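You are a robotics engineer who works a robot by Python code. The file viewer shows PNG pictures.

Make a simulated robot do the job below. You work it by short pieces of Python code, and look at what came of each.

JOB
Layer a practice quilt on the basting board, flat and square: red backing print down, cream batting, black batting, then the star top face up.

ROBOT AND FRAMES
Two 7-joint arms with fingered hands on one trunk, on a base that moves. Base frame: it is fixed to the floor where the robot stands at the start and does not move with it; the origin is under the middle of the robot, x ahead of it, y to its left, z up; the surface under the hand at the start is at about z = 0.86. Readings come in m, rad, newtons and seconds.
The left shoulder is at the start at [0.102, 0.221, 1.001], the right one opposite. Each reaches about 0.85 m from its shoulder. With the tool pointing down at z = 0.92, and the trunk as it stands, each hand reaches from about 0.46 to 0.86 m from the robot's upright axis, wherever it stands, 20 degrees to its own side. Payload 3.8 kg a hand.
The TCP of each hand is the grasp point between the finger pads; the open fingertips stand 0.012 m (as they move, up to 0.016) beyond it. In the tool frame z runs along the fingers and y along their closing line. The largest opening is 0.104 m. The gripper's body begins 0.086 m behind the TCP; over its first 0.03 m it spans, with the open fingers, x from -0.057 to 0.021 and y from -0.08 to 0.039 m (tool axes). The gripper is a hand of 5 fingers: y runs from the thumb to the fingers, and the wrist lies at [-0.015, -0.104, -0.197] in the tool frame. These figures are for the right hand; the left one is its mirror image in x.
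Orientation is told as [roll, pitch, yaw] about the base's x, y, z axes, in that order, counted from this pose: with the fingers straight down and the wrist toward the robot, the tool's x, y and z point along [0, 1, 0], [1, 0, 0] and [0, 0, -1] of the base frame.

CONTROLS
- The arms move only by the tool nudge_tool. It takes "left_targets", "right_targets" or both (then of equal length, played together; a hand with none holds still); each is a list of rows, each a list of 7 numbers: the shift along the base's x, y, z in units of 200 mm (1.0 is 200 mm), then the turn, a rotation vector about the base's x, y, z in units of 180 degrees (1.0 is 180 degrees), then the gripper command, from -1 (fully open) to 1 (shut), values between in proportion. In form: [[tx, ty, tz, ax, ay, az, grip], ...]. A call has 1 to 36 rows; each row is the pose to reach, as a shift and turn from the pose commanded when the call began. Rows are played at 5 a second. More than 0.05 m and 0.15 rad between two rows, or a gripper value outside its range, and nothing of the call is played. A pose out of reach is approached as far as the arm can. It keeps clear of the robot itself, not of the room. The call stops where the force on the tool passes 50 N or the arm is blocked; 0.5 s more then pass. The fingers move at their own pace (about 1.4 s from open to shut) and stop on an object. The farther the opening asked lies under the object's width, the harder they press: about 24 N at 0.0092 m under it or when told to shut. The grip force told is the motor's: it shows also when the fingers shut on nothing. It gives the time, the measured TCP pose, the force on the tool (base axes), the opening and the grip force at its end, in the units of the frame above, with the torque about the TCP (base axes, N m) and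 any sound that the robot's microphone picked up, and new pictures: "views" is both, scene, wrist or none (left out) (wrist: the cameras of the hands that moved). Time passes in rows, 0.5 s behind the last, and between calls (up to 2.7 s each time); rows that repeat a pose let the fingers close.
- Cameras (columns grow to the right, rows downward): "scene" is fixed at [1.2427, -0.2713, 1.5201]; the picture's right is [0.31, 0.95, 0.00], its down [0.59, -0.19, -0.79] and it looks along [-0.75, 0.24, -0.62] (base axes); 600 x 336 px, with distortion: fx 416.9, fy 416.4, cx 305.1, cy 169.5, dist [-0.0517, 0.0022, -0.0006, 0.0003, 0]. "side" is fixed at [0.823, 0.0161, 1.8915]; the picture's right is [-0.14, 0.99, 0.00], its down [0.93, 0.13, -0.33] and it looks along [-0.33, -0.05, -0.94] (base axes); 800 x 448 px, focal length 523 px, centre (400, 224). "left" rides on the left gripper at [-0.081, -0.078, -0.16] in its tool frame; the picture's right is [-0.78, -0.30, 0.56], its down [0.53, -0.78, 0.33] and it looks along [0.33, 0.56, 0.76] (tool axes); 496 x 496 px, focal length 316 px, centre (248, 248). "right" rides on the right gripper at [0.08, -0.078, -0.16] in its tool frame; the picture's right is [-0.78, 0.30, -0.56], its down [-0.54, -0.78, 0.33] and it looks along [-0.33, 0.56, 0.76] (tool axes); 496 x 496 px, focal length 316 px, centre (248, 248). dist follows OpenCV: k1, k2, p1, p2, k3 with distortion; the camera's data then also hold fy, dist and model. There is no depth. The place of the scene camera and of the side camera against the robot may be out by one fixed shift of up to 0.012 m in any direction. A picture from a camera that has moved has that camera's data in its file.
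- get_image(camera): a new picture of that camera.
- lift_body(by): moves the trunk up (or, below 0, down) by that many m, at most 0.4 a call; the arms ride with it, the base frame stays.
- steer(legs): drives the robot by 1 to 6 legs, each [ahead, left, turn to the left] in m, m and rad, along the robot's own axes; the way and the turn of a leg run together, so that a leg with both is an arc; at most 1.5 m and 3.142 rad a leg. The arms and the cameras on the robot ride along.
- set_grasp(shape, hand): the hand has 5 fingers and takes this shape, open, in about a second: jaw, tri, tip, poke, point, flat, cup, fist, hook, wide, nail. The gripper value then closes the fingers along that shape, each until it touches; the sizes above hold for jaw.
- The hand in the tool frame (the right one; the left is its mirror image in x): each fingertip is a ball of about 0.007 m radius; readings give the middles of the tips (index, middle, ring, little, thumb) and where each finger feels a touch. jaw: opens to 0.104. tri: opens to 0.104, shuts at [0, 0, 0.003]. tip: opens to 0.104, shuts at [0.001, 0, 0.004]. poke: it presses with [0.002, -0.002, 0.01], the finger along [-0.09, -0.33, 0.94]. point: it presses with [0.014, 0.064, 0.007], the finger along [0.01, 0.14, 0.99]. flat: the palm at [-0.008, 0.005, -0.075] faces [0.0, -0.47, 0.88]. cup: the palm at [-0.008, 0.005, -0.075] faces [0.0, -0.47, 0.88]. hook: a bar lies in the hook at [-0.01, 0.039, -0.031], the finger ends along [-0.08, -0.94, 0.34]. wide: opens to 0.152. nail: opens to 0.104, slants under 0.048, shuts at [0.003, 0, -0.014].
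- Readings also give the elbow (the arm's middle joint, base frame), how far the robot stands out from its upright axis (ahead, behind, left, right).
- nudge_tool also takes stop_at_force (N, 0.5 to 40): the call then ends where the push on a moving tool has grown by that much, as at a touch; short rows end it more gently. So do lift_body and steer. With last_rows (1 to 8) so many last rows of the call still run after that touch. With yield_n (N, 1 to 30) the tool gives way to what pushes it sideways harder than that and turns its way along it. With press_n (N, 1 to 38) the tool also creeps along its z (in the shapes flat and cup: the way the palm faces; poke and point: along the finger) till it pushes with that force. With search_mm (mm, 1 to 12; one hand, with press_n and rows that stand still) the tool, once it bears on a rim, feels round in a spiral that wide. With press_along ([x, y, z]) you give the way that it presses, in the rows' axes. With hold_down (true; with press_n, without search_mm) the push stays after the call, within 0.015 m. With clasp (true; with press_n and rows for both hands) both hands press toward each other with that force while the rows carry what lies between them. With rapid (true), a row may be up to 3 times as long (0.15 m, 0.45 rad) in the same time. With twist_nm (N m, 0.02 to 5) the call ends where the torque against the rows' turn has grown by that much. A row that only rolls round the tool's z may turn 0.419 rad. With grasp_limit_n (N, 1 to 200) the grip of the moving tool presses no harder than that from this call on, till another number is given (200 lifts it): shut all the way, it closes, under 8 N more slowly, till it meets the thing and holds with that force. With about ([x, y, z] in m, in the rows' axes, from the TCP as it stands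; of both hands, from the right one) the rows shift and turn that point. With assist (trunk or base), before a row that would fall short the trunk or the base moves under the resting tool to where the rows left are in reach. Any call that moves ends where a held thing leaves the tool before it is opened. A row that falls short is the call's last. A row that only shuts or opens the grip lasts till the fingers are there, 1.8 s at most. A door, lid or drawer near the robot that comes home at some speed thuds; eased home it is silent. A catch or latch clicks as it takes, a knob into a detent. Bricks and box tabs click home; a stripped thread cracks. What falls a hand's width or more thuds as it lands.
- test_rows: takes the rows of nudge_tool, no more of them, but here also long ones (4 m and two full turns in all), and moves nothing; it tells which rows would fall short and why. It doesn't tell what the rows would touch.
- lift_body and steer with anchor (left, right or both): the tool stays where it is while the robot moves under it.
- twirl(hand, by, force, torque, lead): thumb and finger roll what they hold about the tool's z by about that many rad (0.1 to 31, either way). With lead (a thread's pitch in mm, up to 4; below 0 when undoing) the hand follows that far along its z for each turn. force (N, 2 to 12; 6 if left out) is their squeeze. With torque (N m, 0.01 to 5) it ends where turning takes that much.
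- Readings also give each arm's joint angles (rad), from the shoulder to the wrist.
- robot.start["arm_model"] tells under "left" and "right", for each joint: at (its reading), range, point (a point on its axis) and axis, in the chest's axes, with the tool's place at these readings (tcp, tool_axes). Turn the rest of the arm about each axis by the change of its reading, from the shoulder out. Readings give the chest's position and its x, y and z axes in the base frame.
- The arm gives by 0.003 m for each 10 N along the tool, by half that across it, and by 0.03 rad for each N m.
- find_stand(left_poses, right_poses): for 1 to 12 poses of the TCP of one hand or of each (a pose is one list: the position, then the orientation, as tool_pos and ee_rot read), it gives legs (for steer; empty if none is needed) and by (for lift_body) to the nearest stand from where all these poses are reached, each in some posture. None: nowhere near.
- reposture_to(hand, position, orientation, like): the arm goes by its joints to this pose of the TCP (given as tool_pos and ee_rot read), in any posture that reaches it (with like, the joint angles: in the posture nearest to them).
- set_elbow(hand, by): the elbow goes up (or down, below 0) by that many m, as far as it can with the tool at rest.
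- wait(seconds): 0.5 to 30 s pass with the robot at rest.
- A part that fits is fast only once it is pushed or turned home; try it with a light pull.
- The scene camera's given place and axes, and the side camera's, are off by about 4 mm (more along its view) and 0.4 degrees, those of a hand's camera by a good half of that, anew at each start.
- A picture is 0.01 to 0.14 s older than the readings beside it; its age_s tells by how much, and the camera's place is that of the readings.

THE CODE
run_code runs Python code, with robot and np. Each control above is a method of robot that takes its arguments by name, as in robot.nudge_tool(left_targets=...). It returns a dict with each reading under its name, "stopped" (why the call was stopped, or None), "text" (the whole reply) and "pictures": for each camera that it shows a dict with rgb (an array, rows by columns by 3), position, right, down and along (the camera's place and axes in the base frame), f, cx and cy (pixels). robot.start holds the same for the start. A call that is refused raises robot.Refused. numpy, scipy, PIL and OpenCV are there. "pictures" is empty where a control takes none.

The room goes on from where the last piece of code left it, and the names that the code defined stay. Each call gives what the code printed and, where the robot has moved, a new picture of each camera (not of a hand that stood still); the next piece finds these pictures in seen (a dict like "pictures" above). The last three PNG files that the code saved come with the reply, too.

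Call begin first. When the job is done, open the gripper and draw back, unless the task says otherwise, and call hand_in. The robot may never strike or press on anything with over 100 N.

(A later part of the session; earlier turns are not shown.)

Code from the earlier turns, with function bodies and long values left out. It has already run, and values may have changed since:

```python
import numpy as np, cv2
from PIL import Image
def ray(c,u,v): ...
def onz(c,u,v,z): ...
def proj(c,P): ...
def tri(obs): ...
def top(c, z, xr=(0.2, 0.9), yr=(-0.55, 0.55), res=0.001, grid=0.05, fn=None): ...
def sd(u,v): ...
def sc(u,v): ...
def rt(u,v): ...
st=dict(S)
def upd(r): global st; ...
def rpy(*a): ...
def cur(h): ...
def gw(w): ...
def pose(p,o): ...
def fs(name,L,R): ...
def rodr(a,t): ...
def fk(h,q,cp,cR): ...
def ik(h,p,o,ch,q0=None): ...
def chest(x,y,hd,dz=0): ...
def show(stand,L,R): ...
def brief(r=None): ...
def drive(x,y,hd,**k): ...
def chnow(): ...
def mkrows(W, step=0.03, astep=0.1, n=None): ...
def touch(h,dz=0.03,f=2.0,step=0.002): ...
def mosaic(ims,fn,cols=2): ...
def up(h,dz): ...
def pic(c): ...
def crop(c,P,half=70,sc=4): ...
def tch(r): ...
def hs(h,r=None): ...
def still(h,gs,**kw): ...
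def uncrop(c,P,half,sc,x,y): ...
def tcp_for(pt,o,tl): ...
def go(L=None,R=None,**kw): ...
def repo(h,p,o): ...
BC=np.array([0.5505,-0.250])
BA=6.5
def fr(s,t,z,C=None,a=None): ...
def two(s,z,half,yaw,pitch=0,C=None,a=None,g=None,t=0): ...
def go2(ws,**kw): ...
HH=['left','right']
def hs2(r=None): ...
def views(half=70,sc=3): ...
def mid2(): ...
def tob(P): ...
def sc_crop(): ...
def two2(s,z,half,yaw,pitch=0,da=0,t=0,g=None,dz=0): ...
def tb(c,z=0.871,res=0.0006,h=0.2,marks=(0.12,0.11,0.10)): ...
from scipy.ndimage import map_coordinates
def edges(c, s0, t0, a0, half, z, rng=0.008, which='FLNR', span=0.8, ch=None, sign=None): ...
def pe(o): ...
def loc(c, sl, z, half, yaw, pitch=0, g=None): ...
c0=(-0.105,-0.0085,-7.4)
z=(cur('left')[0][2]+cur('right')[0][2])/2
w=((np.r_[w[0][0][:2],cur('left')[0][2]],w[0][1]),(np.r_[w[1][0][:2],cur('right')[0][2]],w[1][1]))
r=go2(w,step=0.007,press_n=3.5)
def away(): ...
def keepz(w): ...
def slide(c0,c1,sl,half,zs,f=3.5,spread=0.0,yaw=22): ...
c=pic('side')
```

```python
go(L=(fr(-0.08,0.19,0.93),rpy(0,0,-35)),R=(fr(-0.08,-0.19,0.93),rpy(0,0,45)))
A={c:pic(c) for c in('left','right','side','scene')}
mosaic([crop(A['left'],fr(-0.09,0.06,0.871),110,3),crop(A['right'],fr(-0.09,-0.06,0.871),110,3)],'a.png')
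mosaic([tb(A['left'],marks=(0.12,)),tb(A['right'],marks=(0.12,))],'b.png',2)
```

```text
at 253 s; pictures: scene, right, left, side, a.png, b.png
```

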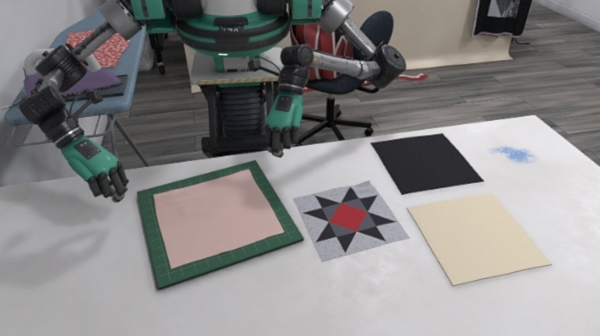

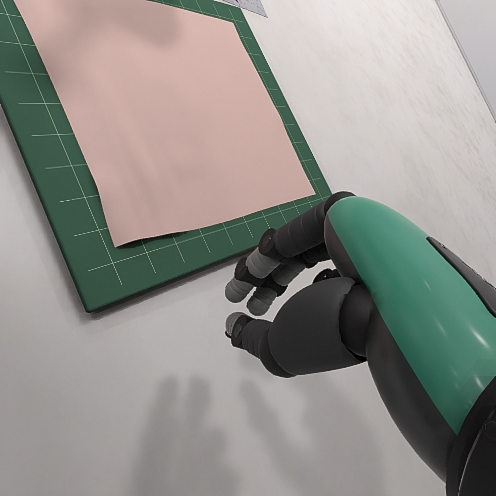

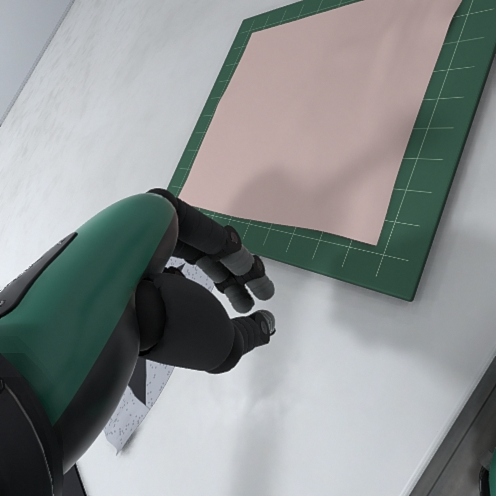

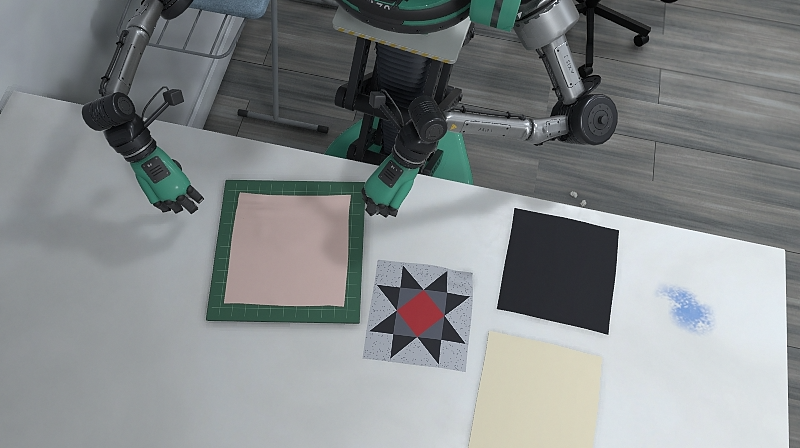

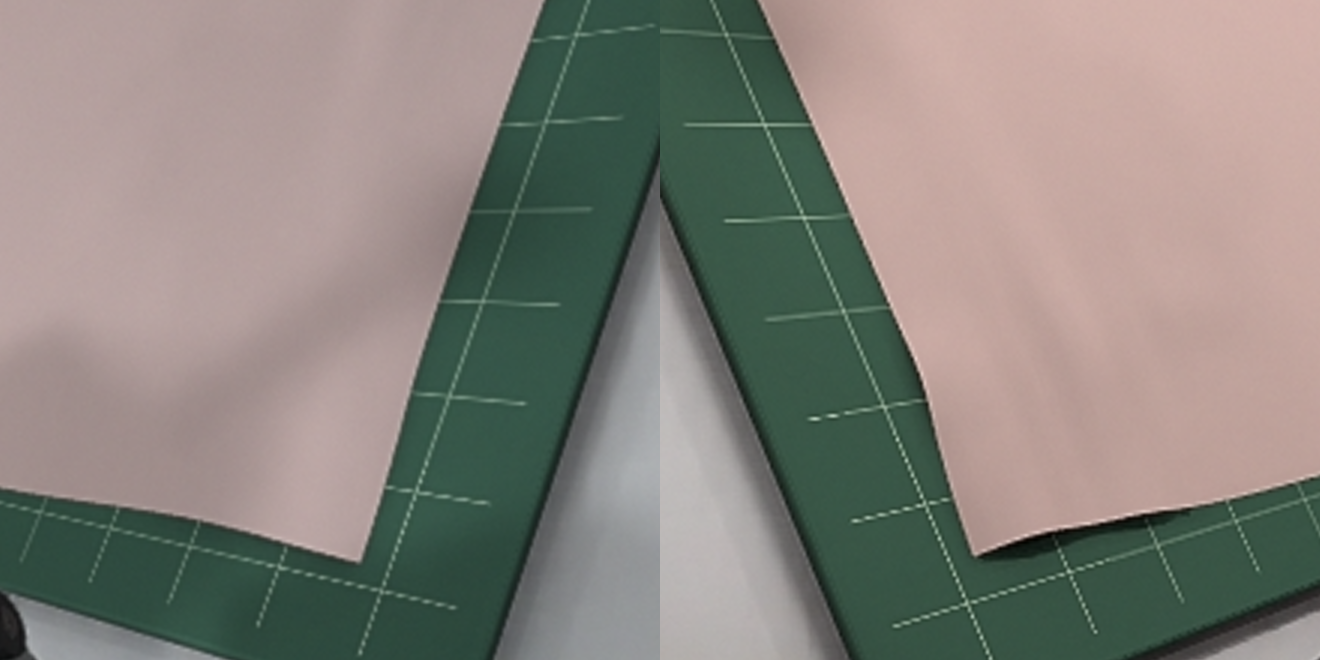

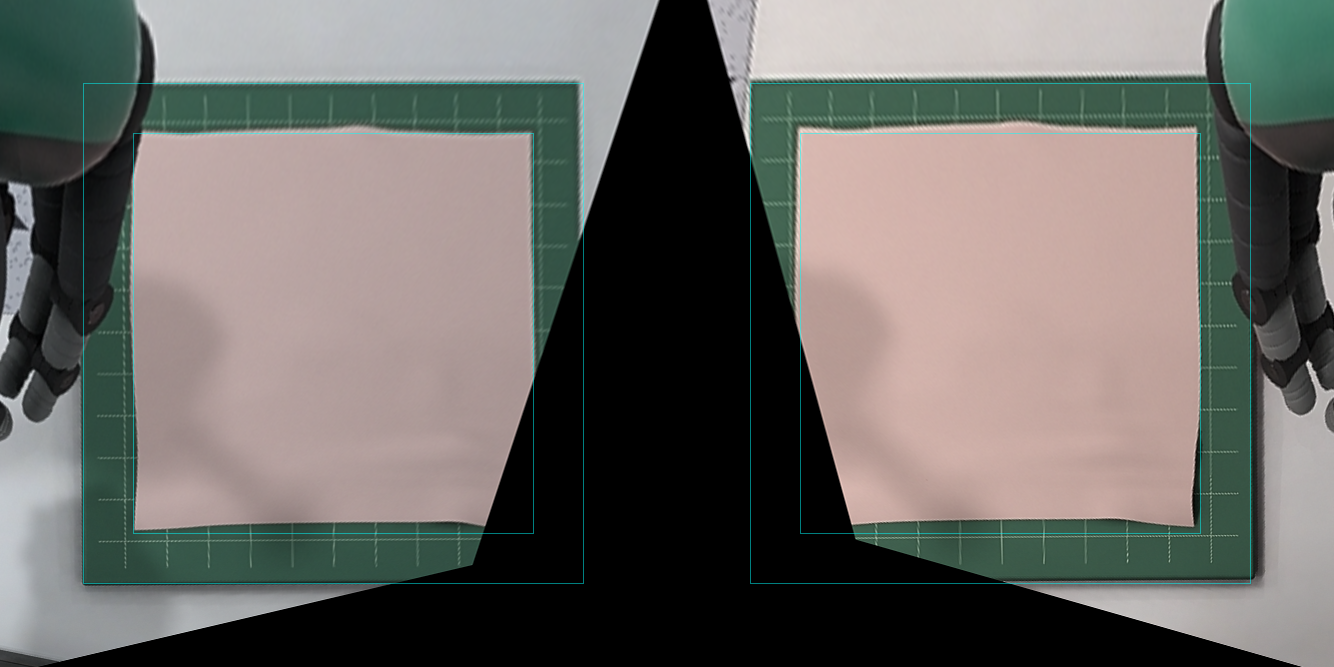

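```python
def pat(h,s,t,zs,yaw,f=3,w=0.012):
    o=rpy(0,0,BA+yaw);k=h[0].upper()
    go(**{k:(fr(s,t,zs+0.035),o,gw(w))});go(**{k:(fr(s,t,zs+0.016),o)},step=0.01)
    r=still(h,[gw(w)]*7,press_n=f,press_along=[0,0,-1]);print(h,'pat',tob(cur(h)[0]),st[h+'_wrist_force'])
    go(**{k:up(h,0.022)},step=0.008)
for s_,t_ in[(-0.085,-0.103),(-0.10,-0.07)]: pat('right',s_,t_,0.871,20)
pat('right',0.098,-0.01,0.871,20)
go(R=(fr(-0.08,-0.19,0.93),rpy(0,0,45)))
b=pic('right')
mosaic([crop(A['right'],fr(-0.09,-0.06,0.871),110,3),crop(b,fr(-0.09,-0.06,0.871),110,3)],'a.png')
go(L=((0.56,-0.04,1.02),rpy(0,0,-28),gw(0.03)),R=((0.52,-0.36,1.02),rpy(0,0,10),gw(0.03)))
drive(0.08,0.24,-5);brief()
c=pic('side');pe(edges(c,-0.003,0,0.3,0.12,0.871,rng=0.012))
```

```text
right pat [-0.0856 -0.1007  0.8816] [-0.3, -0.2, 3.5]
right pat [-0.0992 -0.0691  0.8822] [-0.2, -0.6, 3.9]
right pat [ 0.0984 -0.0118  0.8824] [-0.6, 0.4, 3.2]
left [0.6027 0.3457 1.0187] [ -0.1  -0.1 -21.6] F [0.1, -0.1, -0.2] w 0.0307 gf 0.0 q [0.86, 0.719, -0.565, 2.026, 0.81, -1.581, 0.499] elb [0.3314, 0.6158, 1.0518]
right [0.5957 0.0237 1.0202] [ 0.2  0.2 16.2] F [0.0, 0.3, 0.2] w 0.0305 gf 0.1 q [0.939, 0.747, -0.618, 1.901, 0.923, -1.485, 0.367] elb [0.2618, -0.1877, 1.0682]
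t 276.4 stopped None base [0.0818, 0.2379, -0.095] chest [0.076, 0.241, 1.201]
{'F': (0.1141, -0.4, 0.0008, 37), 'L': (0.12, 1.0, 0.0008, 41), 'N': (0.1191, 0.2, 0.0004, 29), 'R': (0.1183, 0.4, 0.0005, 36)}
at 276 s; pictures: scene, right, left, side, a.png
```

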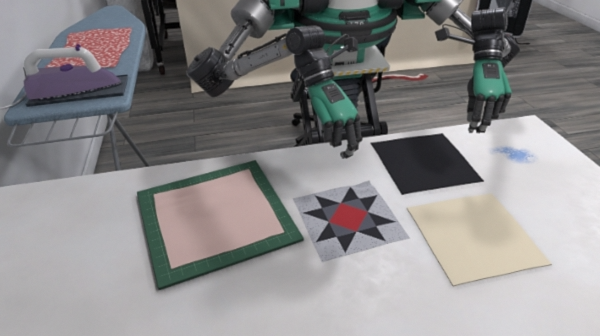

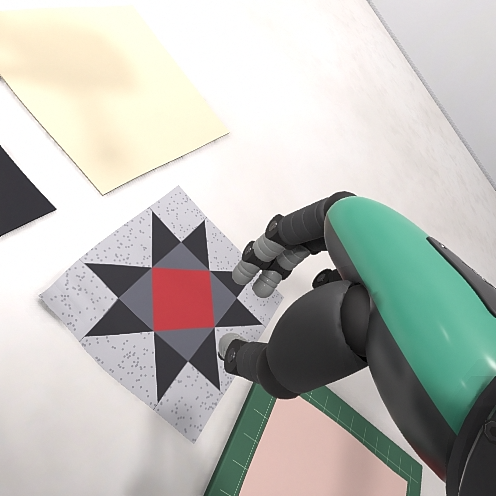

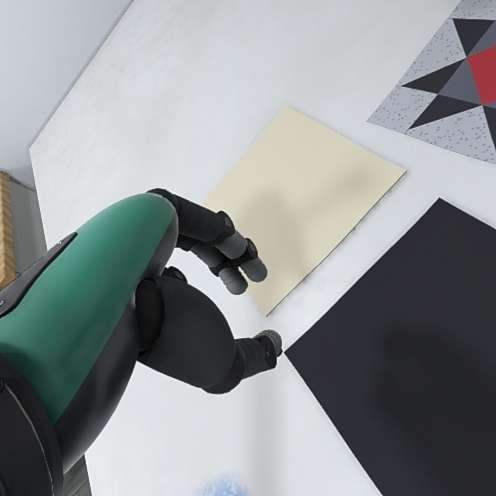

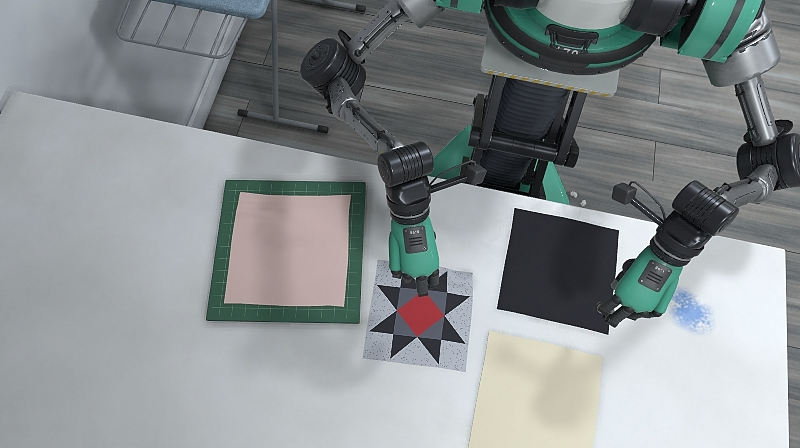

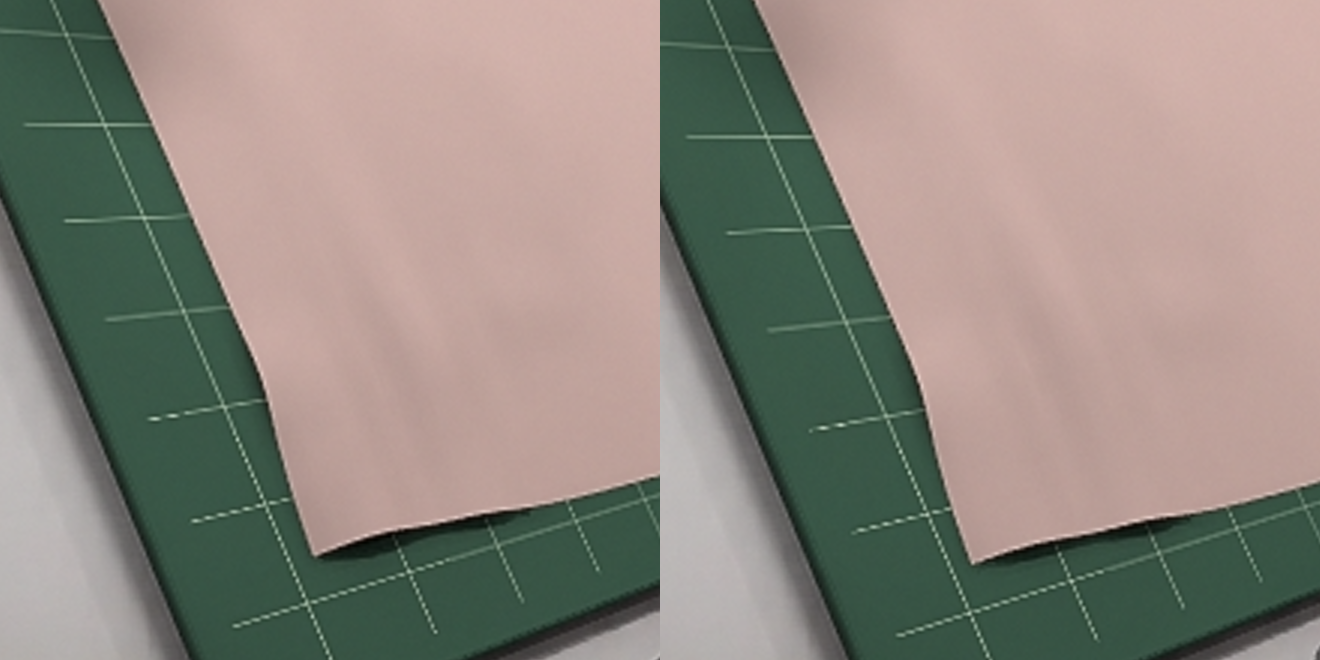

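```python
E=(0.669,0.277);EA=-4.9
go2(two(0.0,0.93,0.082,20,C=E,a=EA,g=gw(0.03)));brief()
A={c:pic(c) for c in('left','right','side','scene')}
kw=dict(xr=(0.6,0.92),yr=(0.12,0.42),res=0.0005,grid=0.02)
mosaic([top(A[c],0.863,**kw) for c in('left','right')],'a.png')
cc=tob((E[0]+0.11*np.cos(np.radians(EA)),E[1]+0.11*np.sin(np.radians(EA)),0));print(cc)
for k in('left','right','scene','side'): print(k);pe(edges(A[k],cc[0],cc[1],EA-BA,0.11,0.863,rng=0.01,span=0.5,ch=(-0.3,0,1)))
```

```text
left [0.6761 0.3582 0.9317] [ -0.1  -0.2 -24.7] F [-0.7, 0.8, -0.9] w 0.0307 gf 0.0 q [0.82, 0.649, -0.628, 1.682, 0.77, -1.29, 0.264] elb [0.3329, 0.6006, 1.0332]
right [0.6634 0.1959 0.9281] [ 0.2  0.  15.1] F [0.1, 0.1, -0.1] w 0.0305 gf 0.1 q [1.012, 0.255, -0.911, 1.491, 0.548, -1.333, 0.525] elb [0.3296, -0.0562, 1.038]
t 279.0 stopped None base [0.0818, 0.2378, -0.095] chest [0.0756, 0.2408, 1.2015]
[0.2852 0.4885 0.    ]
left
{'F': (0.2962, -11.5, 0.0004, 41), 'L': (0.6468, -6.6, 0.0008, 33), 'N': (-0.0737, -11.3, 0.0004, 37), 'R': (-0.4275, -13.6, 0.0041, 35)}
right
{'F': (0.2979, -10.8, 0.0003, 39), 'L': (0.6453, -12.2, 0.0052, 41), 'N': (-0.0737, -11.7, 0.0005, 41), 'R': (-0.4197, -16.7, 0.0008, 36)}
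scene
{'F': (0.2938, -11.8, 0.0004, 41), 'L': (0.6436, -13.1, 0.0005, 37), 'N': (-0.0691, -11.0, 0.0003, 31), 'R': (-0.4185, -12.6, 0.0002, 41)}
side
{'F': (0.2927, -11.3, 0.0081, 41), 'L': (0.6459, -12.8, 0.0005, 40), 'N': (-0.069, -5.4, 0.0023, 36), 'R': (-0.4232, -12.7, 0.0004, 41)}
at 279 s; pictures: scene, right, left, side, a.png
```

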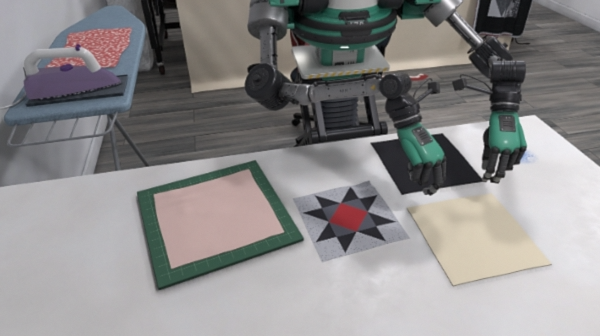

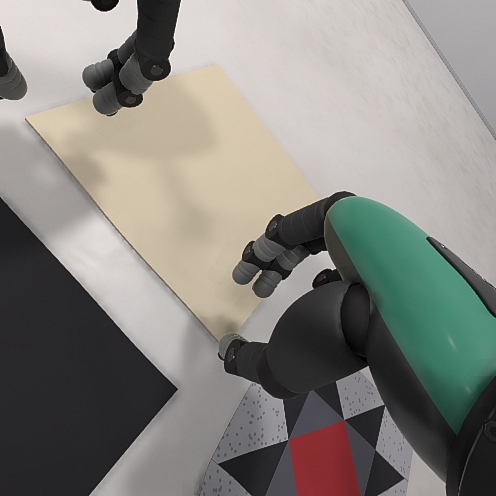

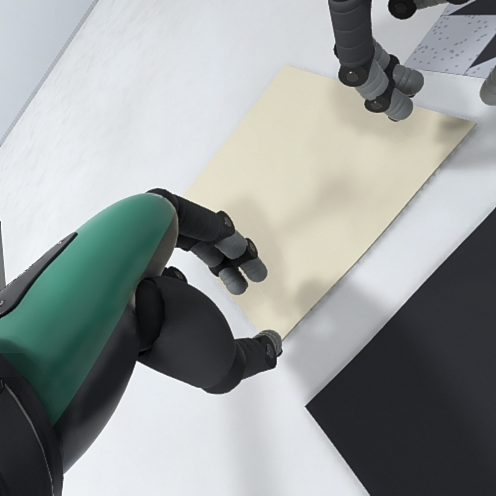

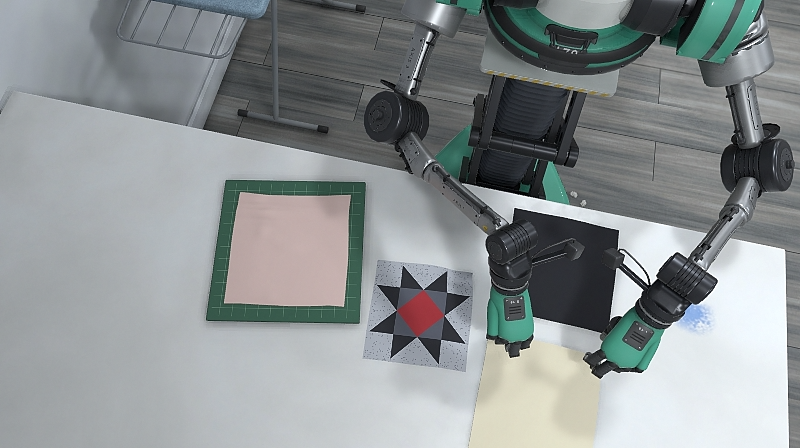

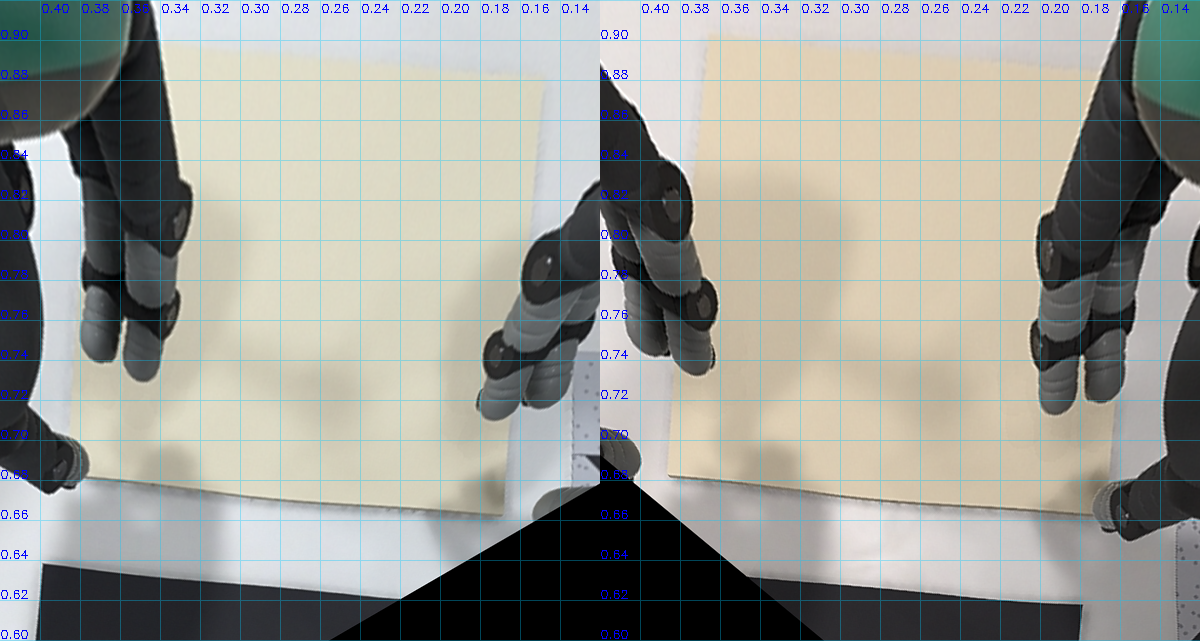

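```python
def pinch2(E,EA,sl,half,yaw,zs,w,f=10,lim=12):
    go2(two(sl,zs+0.03,half,yaw,C=E,a=EA,g=gw(w)),step=0.015)
    go2(two(sl,zs+0.016,half,yaw,C=E,a=EA),step=0.01)
    r=still(HH,[gw(w)]*8,press_n=f);hs2(r)
    i1=views()
    r=still(HH,[gw(w)]*1+[1]*7,press_n=f,grasp_limit_n=lim);hs2(r)
    i2=views()
    r=go2(two(sl,zs+0.04,half-0.0025,yaw,C=E,a=EA),step=0.006);hs2(r)
    i3=views()
    mosaic([i1[0],i2[0],i3[0],i1[1],i2[1],i3[1]],'a.png',3)
E=(0.671,0.277);EA=-5.2
pinch2(E,EA,0.032,0.08,21,0.863,0.03)
```

```text
left [0.7094, 0.3533, 0.8735] F [-0.2, 1.6, 8.1] T [0.0, -0.02, 0.01] w 0.0295 gf 0.1 [] [[-0.0093, 0.0214, 0.004], [0.0089, 0.022, 0.0036], [-0.0008, -0.0236, 0.0028]]
right [0.6956, 0.1952, 0.8733] F [0.7, -3.1, 9.4] T [-0.07, 0.06, 0.03] w 0.0297 gf 0.1 [] [[0.0087, 0.0222, 0.0043], [-0.0081, 0.0222, 0.0038], [-0.0003, -0.0226, 0.0032]]
left [0.7086, 0.3516, 0.8729] F [1.6, -2.8, 10.8] T [-0.02, -0.02, -0.02] w 0.0001 gf 12.1 [] [[-0.0089, 0.0038, 0.0038], [0.0076, 0.0065, 0.0045], [0.0012, -0.0089, 0.0034]]
right [0.6948, 0.1976, 0.8742] F [0.9, 1.7, 9.1] T [-0.01, 0.02, 0.01] w 0.0001 gf 11.8 [] [[0.01, 0.002, 0.0046], [-0.0082, 0.0048, 0.0049], [0.0001, -0.01, 0.0039]]
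left [0.7094, 0.3521, 0.8965] F [-0.1, -3.5, -0.6] T [-0.04, -0.02, 0.03] w 0.0001 gf 12.0 [] [[-0.0089, 0.0038, 0.0038], [0.0076, 0.0065, 0.0045], [0.0012, -0.0089, 0.0034]]
right [0.6962, 0.195, 0.8963] F [0.3, 3.2, 0.3] T [0.05, 0.01, -0.02] w 0.0001 gf 11.9 [] [[0.0112, 0.0027, 0.0042], [-0.0082, 0.0051, 0.0041], [-0.0001, -0.0089, 0.0037]]
at 288 s; pictures: scene, right, left, side, a.png
```

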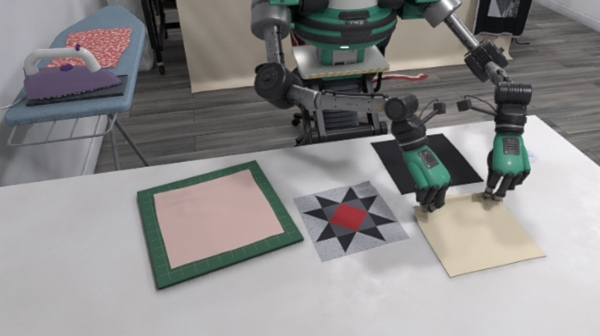

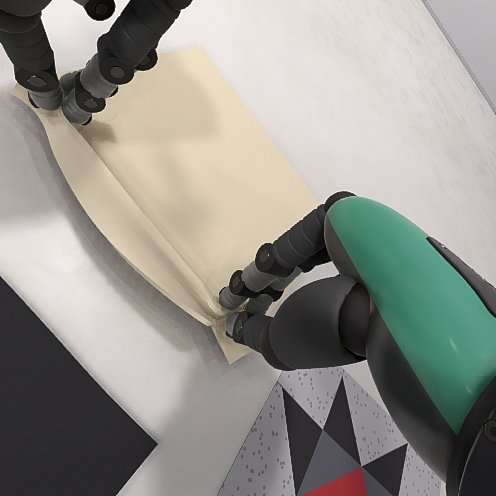

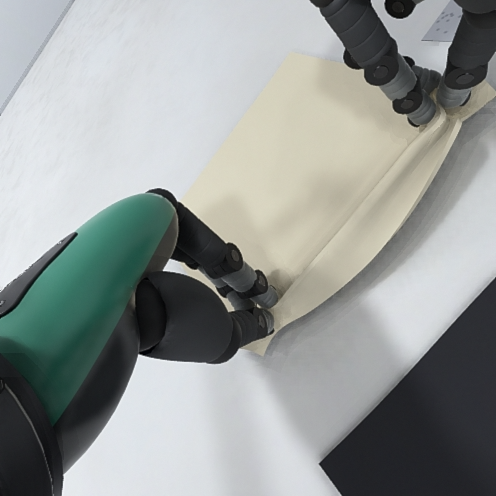

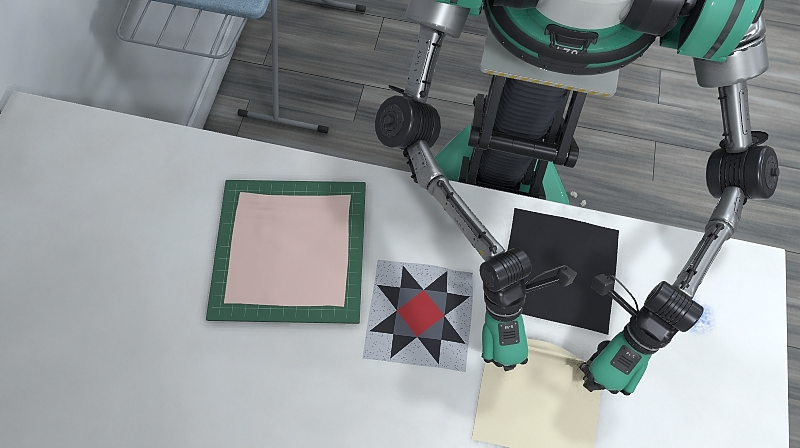

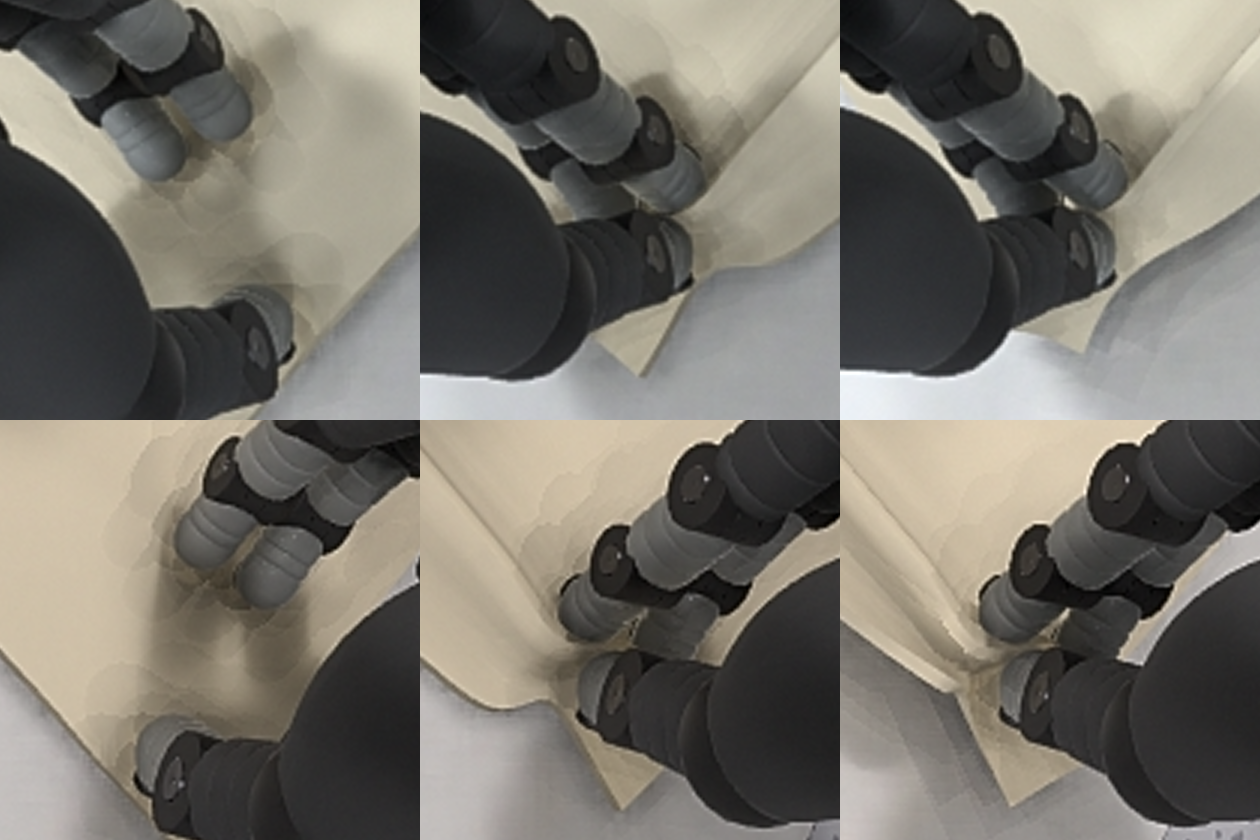

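```python
hf=0.0745
r=go2(two(0.032,0.905,hf,21,C=E,a=EA),step=0.006);hs2(r)
c=pic('scene');print('scene');pe(edges(c,cc[0]-0.025,cc[1]+0.005,EA-BA,0.11,0.863,rng=0.015,span=0.6,which='F',ch=(-0.3,0,1)))
ims=[]
def sc_crop2(): return np.array(Image.fromarray(pic('scene')['rgb'][60:320,340:600]).resize((520,520),Image.LANCZOS))
for s_,z_ in[(0.04,0.96),(0.05,1.02),(0.05,1.09)]:
    r=go2(two(s_,z_,hf,21,C=E,a=EA),step=0.012);ims.append(sc_crop2())
hs2(r);mosaic(ims,'a.png',3)
```

```text
left [0.7112, 0.3507, 0.9057] F [0.2, -1.3, 0.5] T [-0.01, -0.02, -0.01] w 0.0001 gf 12.2 [] [[-0.0089, 0.0038, 0.0038], [0.0076, 0.0065, 0.0045], [0.0012, -0.0089, 0.0034]]
right [0.695, 0.1998, 0.9044] F [-0.4, 0.0, 0.7] T [0.03, 0.01, -0.01] w 0.0001 gf 11.9 [] [[0.0111, 0.0021, 0.0039], [-0.0082, 0.0034, 0.0039], [-0.0001, -0.0089, 0.0037]]
scene
{'F': (0.2663, -10.8, 0.0004, 41)}
left [0.7274, 0.3447, 1.0906] F [-0.1, -0.3, 0.0] T [-0.02, -0.02, 0.0] w 0.0001 gf 11.9 [] [[-0.0089, 0.0038, 0.0038], [0.0076, 0.0065, 0.0045], [0.0012, -0.0089, 0.0034]]
right [0.715, 0.198, 1.0902] F [0.1, 0.4, 0.1] T [-0.01, 0.01, -0.03] w 0.0001 gf 11.9 [] [[0.0096, 0.002, 0.0044], [-0.0082, 0.0034, 0.0039], [-0.0001, -0.0089, 0.0037]]
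at 293 s; pictures: scene, right, left, side, a.png
```

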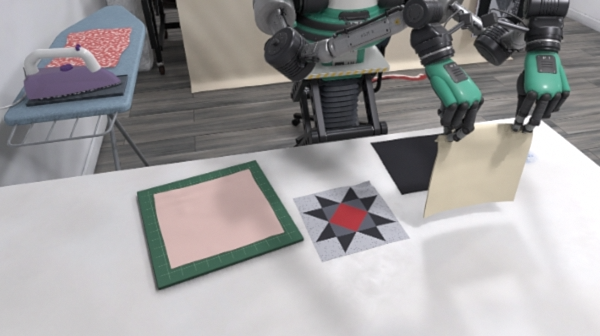

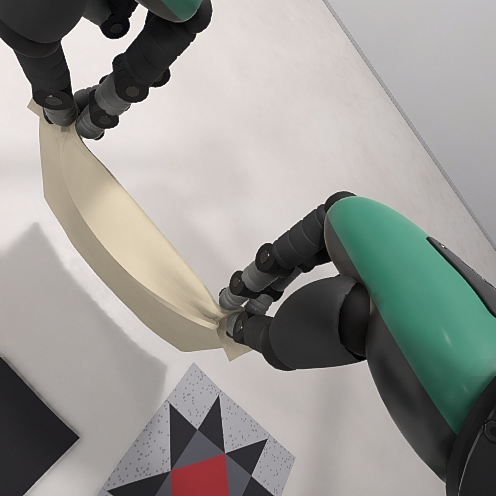

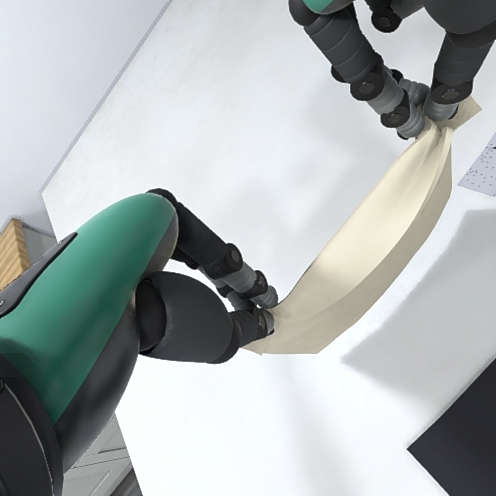

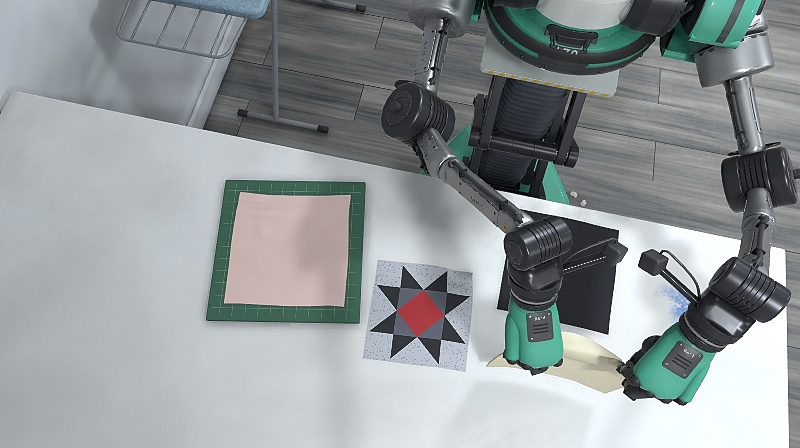

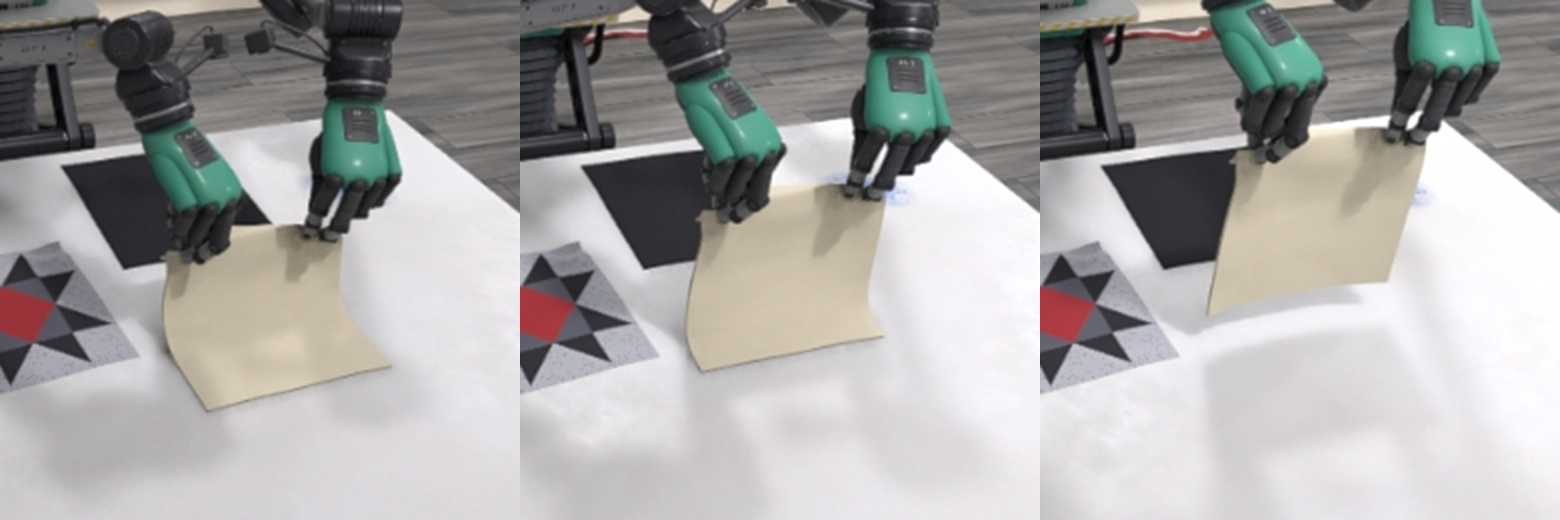

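```python
r=go2(two(0.03,1.115,hf,21,C=E,a=EA),step=0.012)
drive(0.035,-0.085,-12);hs2();brief()
r=go2(two(0.10,1.10,hf,21),step=0.012,astep=0.05);hs2(r);mid2()
upd(robot.wait(seconds=1.5))
A={c:pic(c) for c in('left','right','side','scene')}
Image.fromarray(A['scene']['rgb'][60:320,100:340]).resize((960,1040),Image.LANCZOS).save('a.png')
Image.fromarray(A['side']['rgb'][170:350,170:390]).resize((1100,900),Image.LANCZOS).save('b.png')
```

```text
left [0.6696, -0.0397, 1.1153] F [0.6, -0.8, -0.4] T [0.02, -0.03, 0.01] w 0.0001 gf 11.7  [[-0.0089, 0.0038, 0.0038], [0.0076, 0.0065, 0.0045], [0.0012, -0.0089, 0.0034]]
right [0.6394, -0.1851, 1.1167] F [0.3, 0.1, 0.8] T [0.04, -0.03, 0.02] w 0.0001 gf 11.7  [[0.0096, 0.002, 0.0044], [-0.0082, 0.0034, 0.0039], [-0.0013, -0.0088, 0.0046]]
left [ 0.6696 -0.0397  1.1153] [  0.2  -0.2 -32.7] F [0.6, -0.8, -0.4] w 0.0001 gf 11.7 q [1.253, 0.496, -0.571, 1.471, 0.878, -1.618, 0.169] elb [0.3849, 0.1986, 1.1175]
right [ 0.6394 -0.1851  1.1167] [0.  0.1 9.5] F [0.3, 0.1, 0.8] w 0.0001 gf 11.7 q [1.396, 0.098, -0.775, 1.265, 0.7, -1.585, 0.41] elb [0.3025, -0.3706, 1.1411]
t 298.1 stopped None base [0.0327, -0.0834, -0.206] chest [0.0293, -0.0796, 1.2016]
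left [0.641, -0.1661, 1.0988] F [-0.9, 0.3, 0.1] T [-0.02, -0.03, -0.02] w 0.0001 gf 12.2 [] [[-0.0089, 0.0038, 0.0038], [0.0076, 0.0065, 0.0045], [0.0012, -0.0089, 0.0034]]
right [0.6582, -0.3117, 1.0981] F [0.4, -0.6, 0.5] T [0.0, -0.02, 0.0] w 0.0001 gf 12.2 [] [[0.0096, 0.002, 0.0044], [-0.0082, 0.0034, 0.0039], [-0.0013, -0.0088, 0.0046]]
s 0.0997 t -0.0002 z 1.0985 half 0.0733 ang 6.7 dz 0.0007
at 302 s; pictures: scene, right, left, side, a.png, b.png
```

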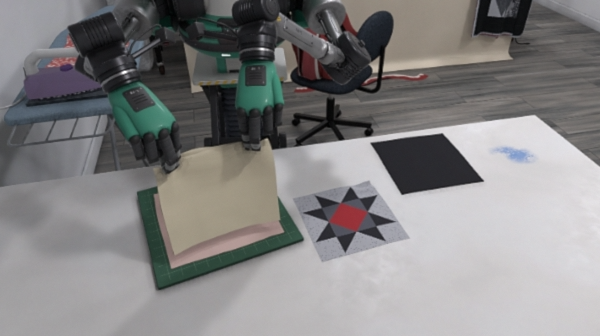

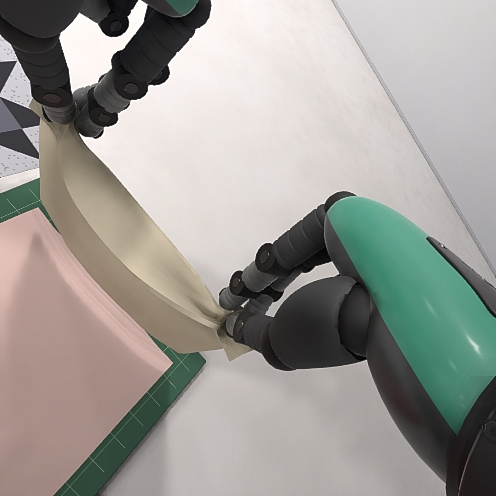

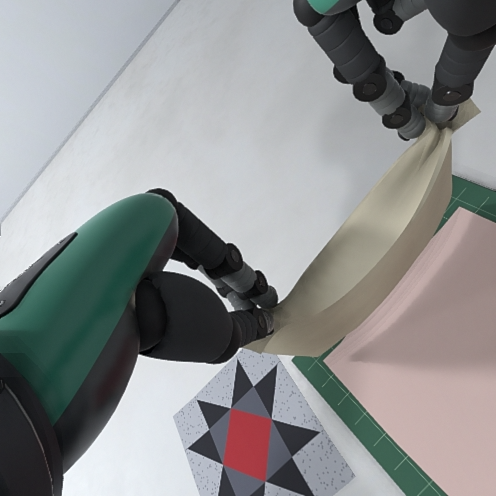

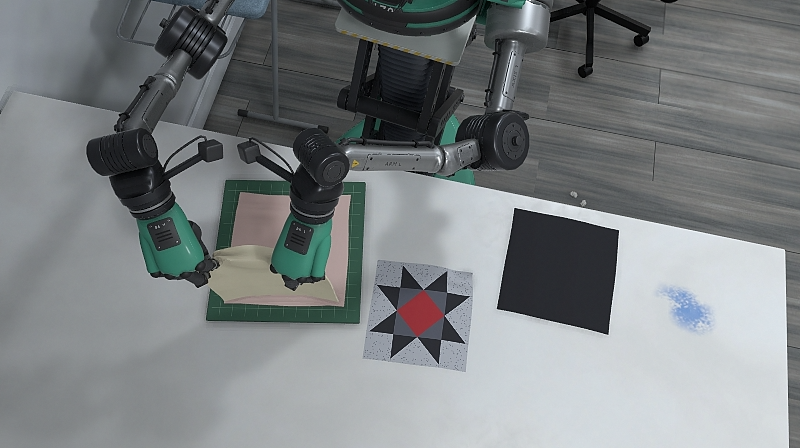

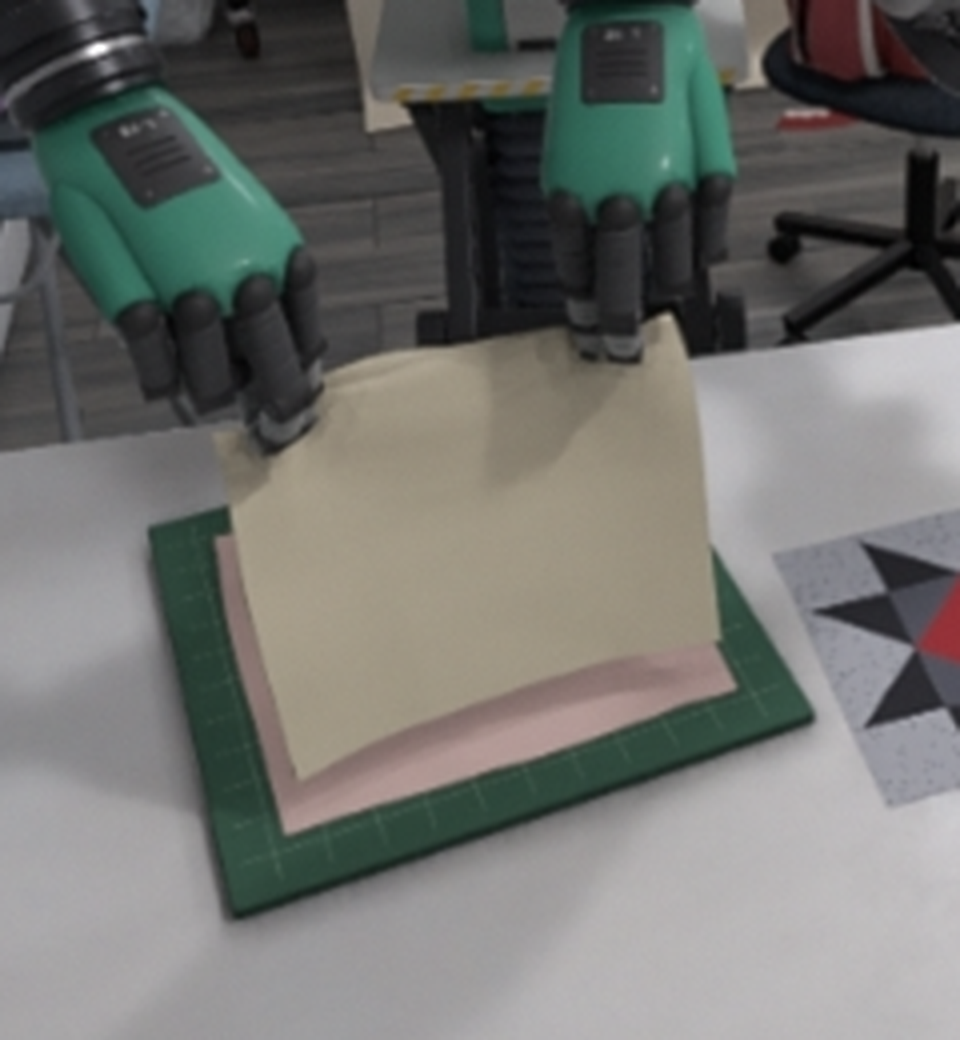

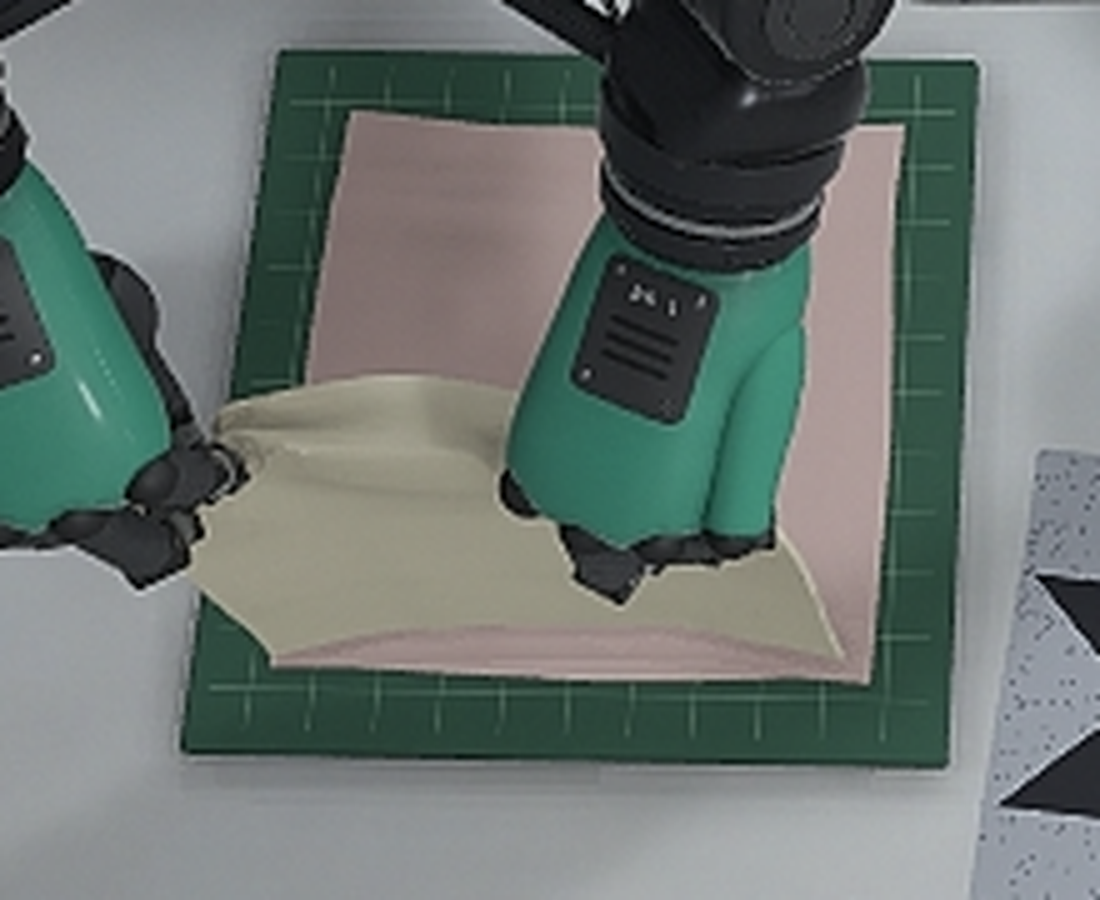

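```python
nS=np.array([np.cos(np.radians(BA)),np.sin(np.radians(BA)),0]);nT=np.array([-nS[1],nS[0],0])
OFF={'side':0.003*nS-0.0006*nT,'scene':0.0025*nS+0.0065*nT,'left':np.zeros(3),'right':np.zeros(3)}
def fix(c,k):
    c=dict(c);c['position']=np.array(c['position'])+OFF[k];return c
_pic=pic
def pic(k): return fix(_pic(k),k)
A={k:fix(A[k],k) for k in A}
def sc_(x,y): return (A['scene'],100+x/4,60+y/4)
def sd_(x,y): return (A['side'],170+x/5,170+y/5)
for n,o in dict(redFL=[sc_(738,688),sd_(868,682)],redFR=[sc_(285,834),sd_(272,665)],redNR=[sc_(215,538),sd_(351,112)],boardFL=[sc_(815,714),sd_(948,762)],boardFR=[sc_(233,910),sd_(182,748)],boardNR=[sc_(149,528),sd_(280,50)],crL=[sc_(720,640),sd_(842,656)],crR=[sc_(298,779),sd_(270,652)],crM=[sc_(510,685),sd_(555,624)]).items():
    X_,e=tri(o);print(n,tob(X_),e)
```

```text
redFL [0.1179 0.1192 0.8743] [0.0012, 0.0012]
redFR [ 0.1158 -0.1165  0.8726] [0.0, 0.0]
redNR [-0.1188 -0.114   0.8741] [0.0007, 0.0007]
boardFL [0.147  0.151  0.8685] [0.0007, 0.0007]
boardFR [ 0.1488 -0.1476  0.8706] [0.0001, 0.0001]
boardNR [-0.1478 -0.1488  0.8713] [0.0007, 0.0007]
crL [0.1144 0.1123 0.9095] [0.0008, 0.0008]
crR [ 0.1182 -0.1041  0.9103] [0.0009, 0.0009]
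crM [0.106  0.0039 0.9156] [0.0009, 0.0009]
at 302 s; pictures: none, as the robot has not moved
```

```python
def tol(P,E,EA):
    a=np.radians(EA);c=np.array(P[:2])-np.array(E);return np.round([c[0]*np.cos(a)+c[1]*np.sin(a),-c[0]*np.sin(a)+c[1]*np.cos(a)],4)
for nm,pts in dict(start=[(453,284.5),(552,263.5)],z905=[(450,277),(546,256)],z96=[(444,265),(535.5,243.5)],z102=[(431,245),(522,228.5)]).items():
    print(nm,[tol(onz(A['scene'],u,v,0.863),E,EA) for u,v in pts])
```

```text
start [array([ 0.2154, -0.1063]), array([0.2175, 0.1144])]
z905 [array([ 0.1981, -0.1034]), array([0.1976, 0.1152])]
z96 [array([ 0.1686, -0.1009]), array([0.1627, 0.1156])]
z102 [array([ 0.1143, -0.1026]), array([0.1176, 0.1141])]
at 302 s; pictures: none, as the robot has not moved
```

```python
def snap(h=0.17,res=0.0006,marks=(0.11,)): return tb(pic('side'),z=0.874,marks=marks,h=h,res=res),tb(pic('scene'),z=0.874,marks=marks,h=h,res=res)
da,tt=-0.8,-0.004
go2(two2(0.095,1.068,hf,21,0,da,tt),step=0.008)
ims=[]
r=go2([two2(0.083,1.056,hf,21,0,da,tt),two2(0.068,1.046,hf,21,0,da,tt),two2(0.048,1.03,hf,21,0,da,tt)],step=0.006);mid2();ims+=snap()
r=go2([two2(0.016,1.0,hf,21,0,da,tt)],step=0.006);mid2();ims+=snap()
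mosaic(ims,'a.png',2)
```

```text
s 0.0484 t -0.0028 z 1.0292 half 0.0737 ang 4.8 dz -0.0008
s 0.0167 t -0.0049 z 1.0003 half 0.0760 ang 6.3 dz 0.0025
at 309 s; pictures: scene, right, left, side, a.png
```

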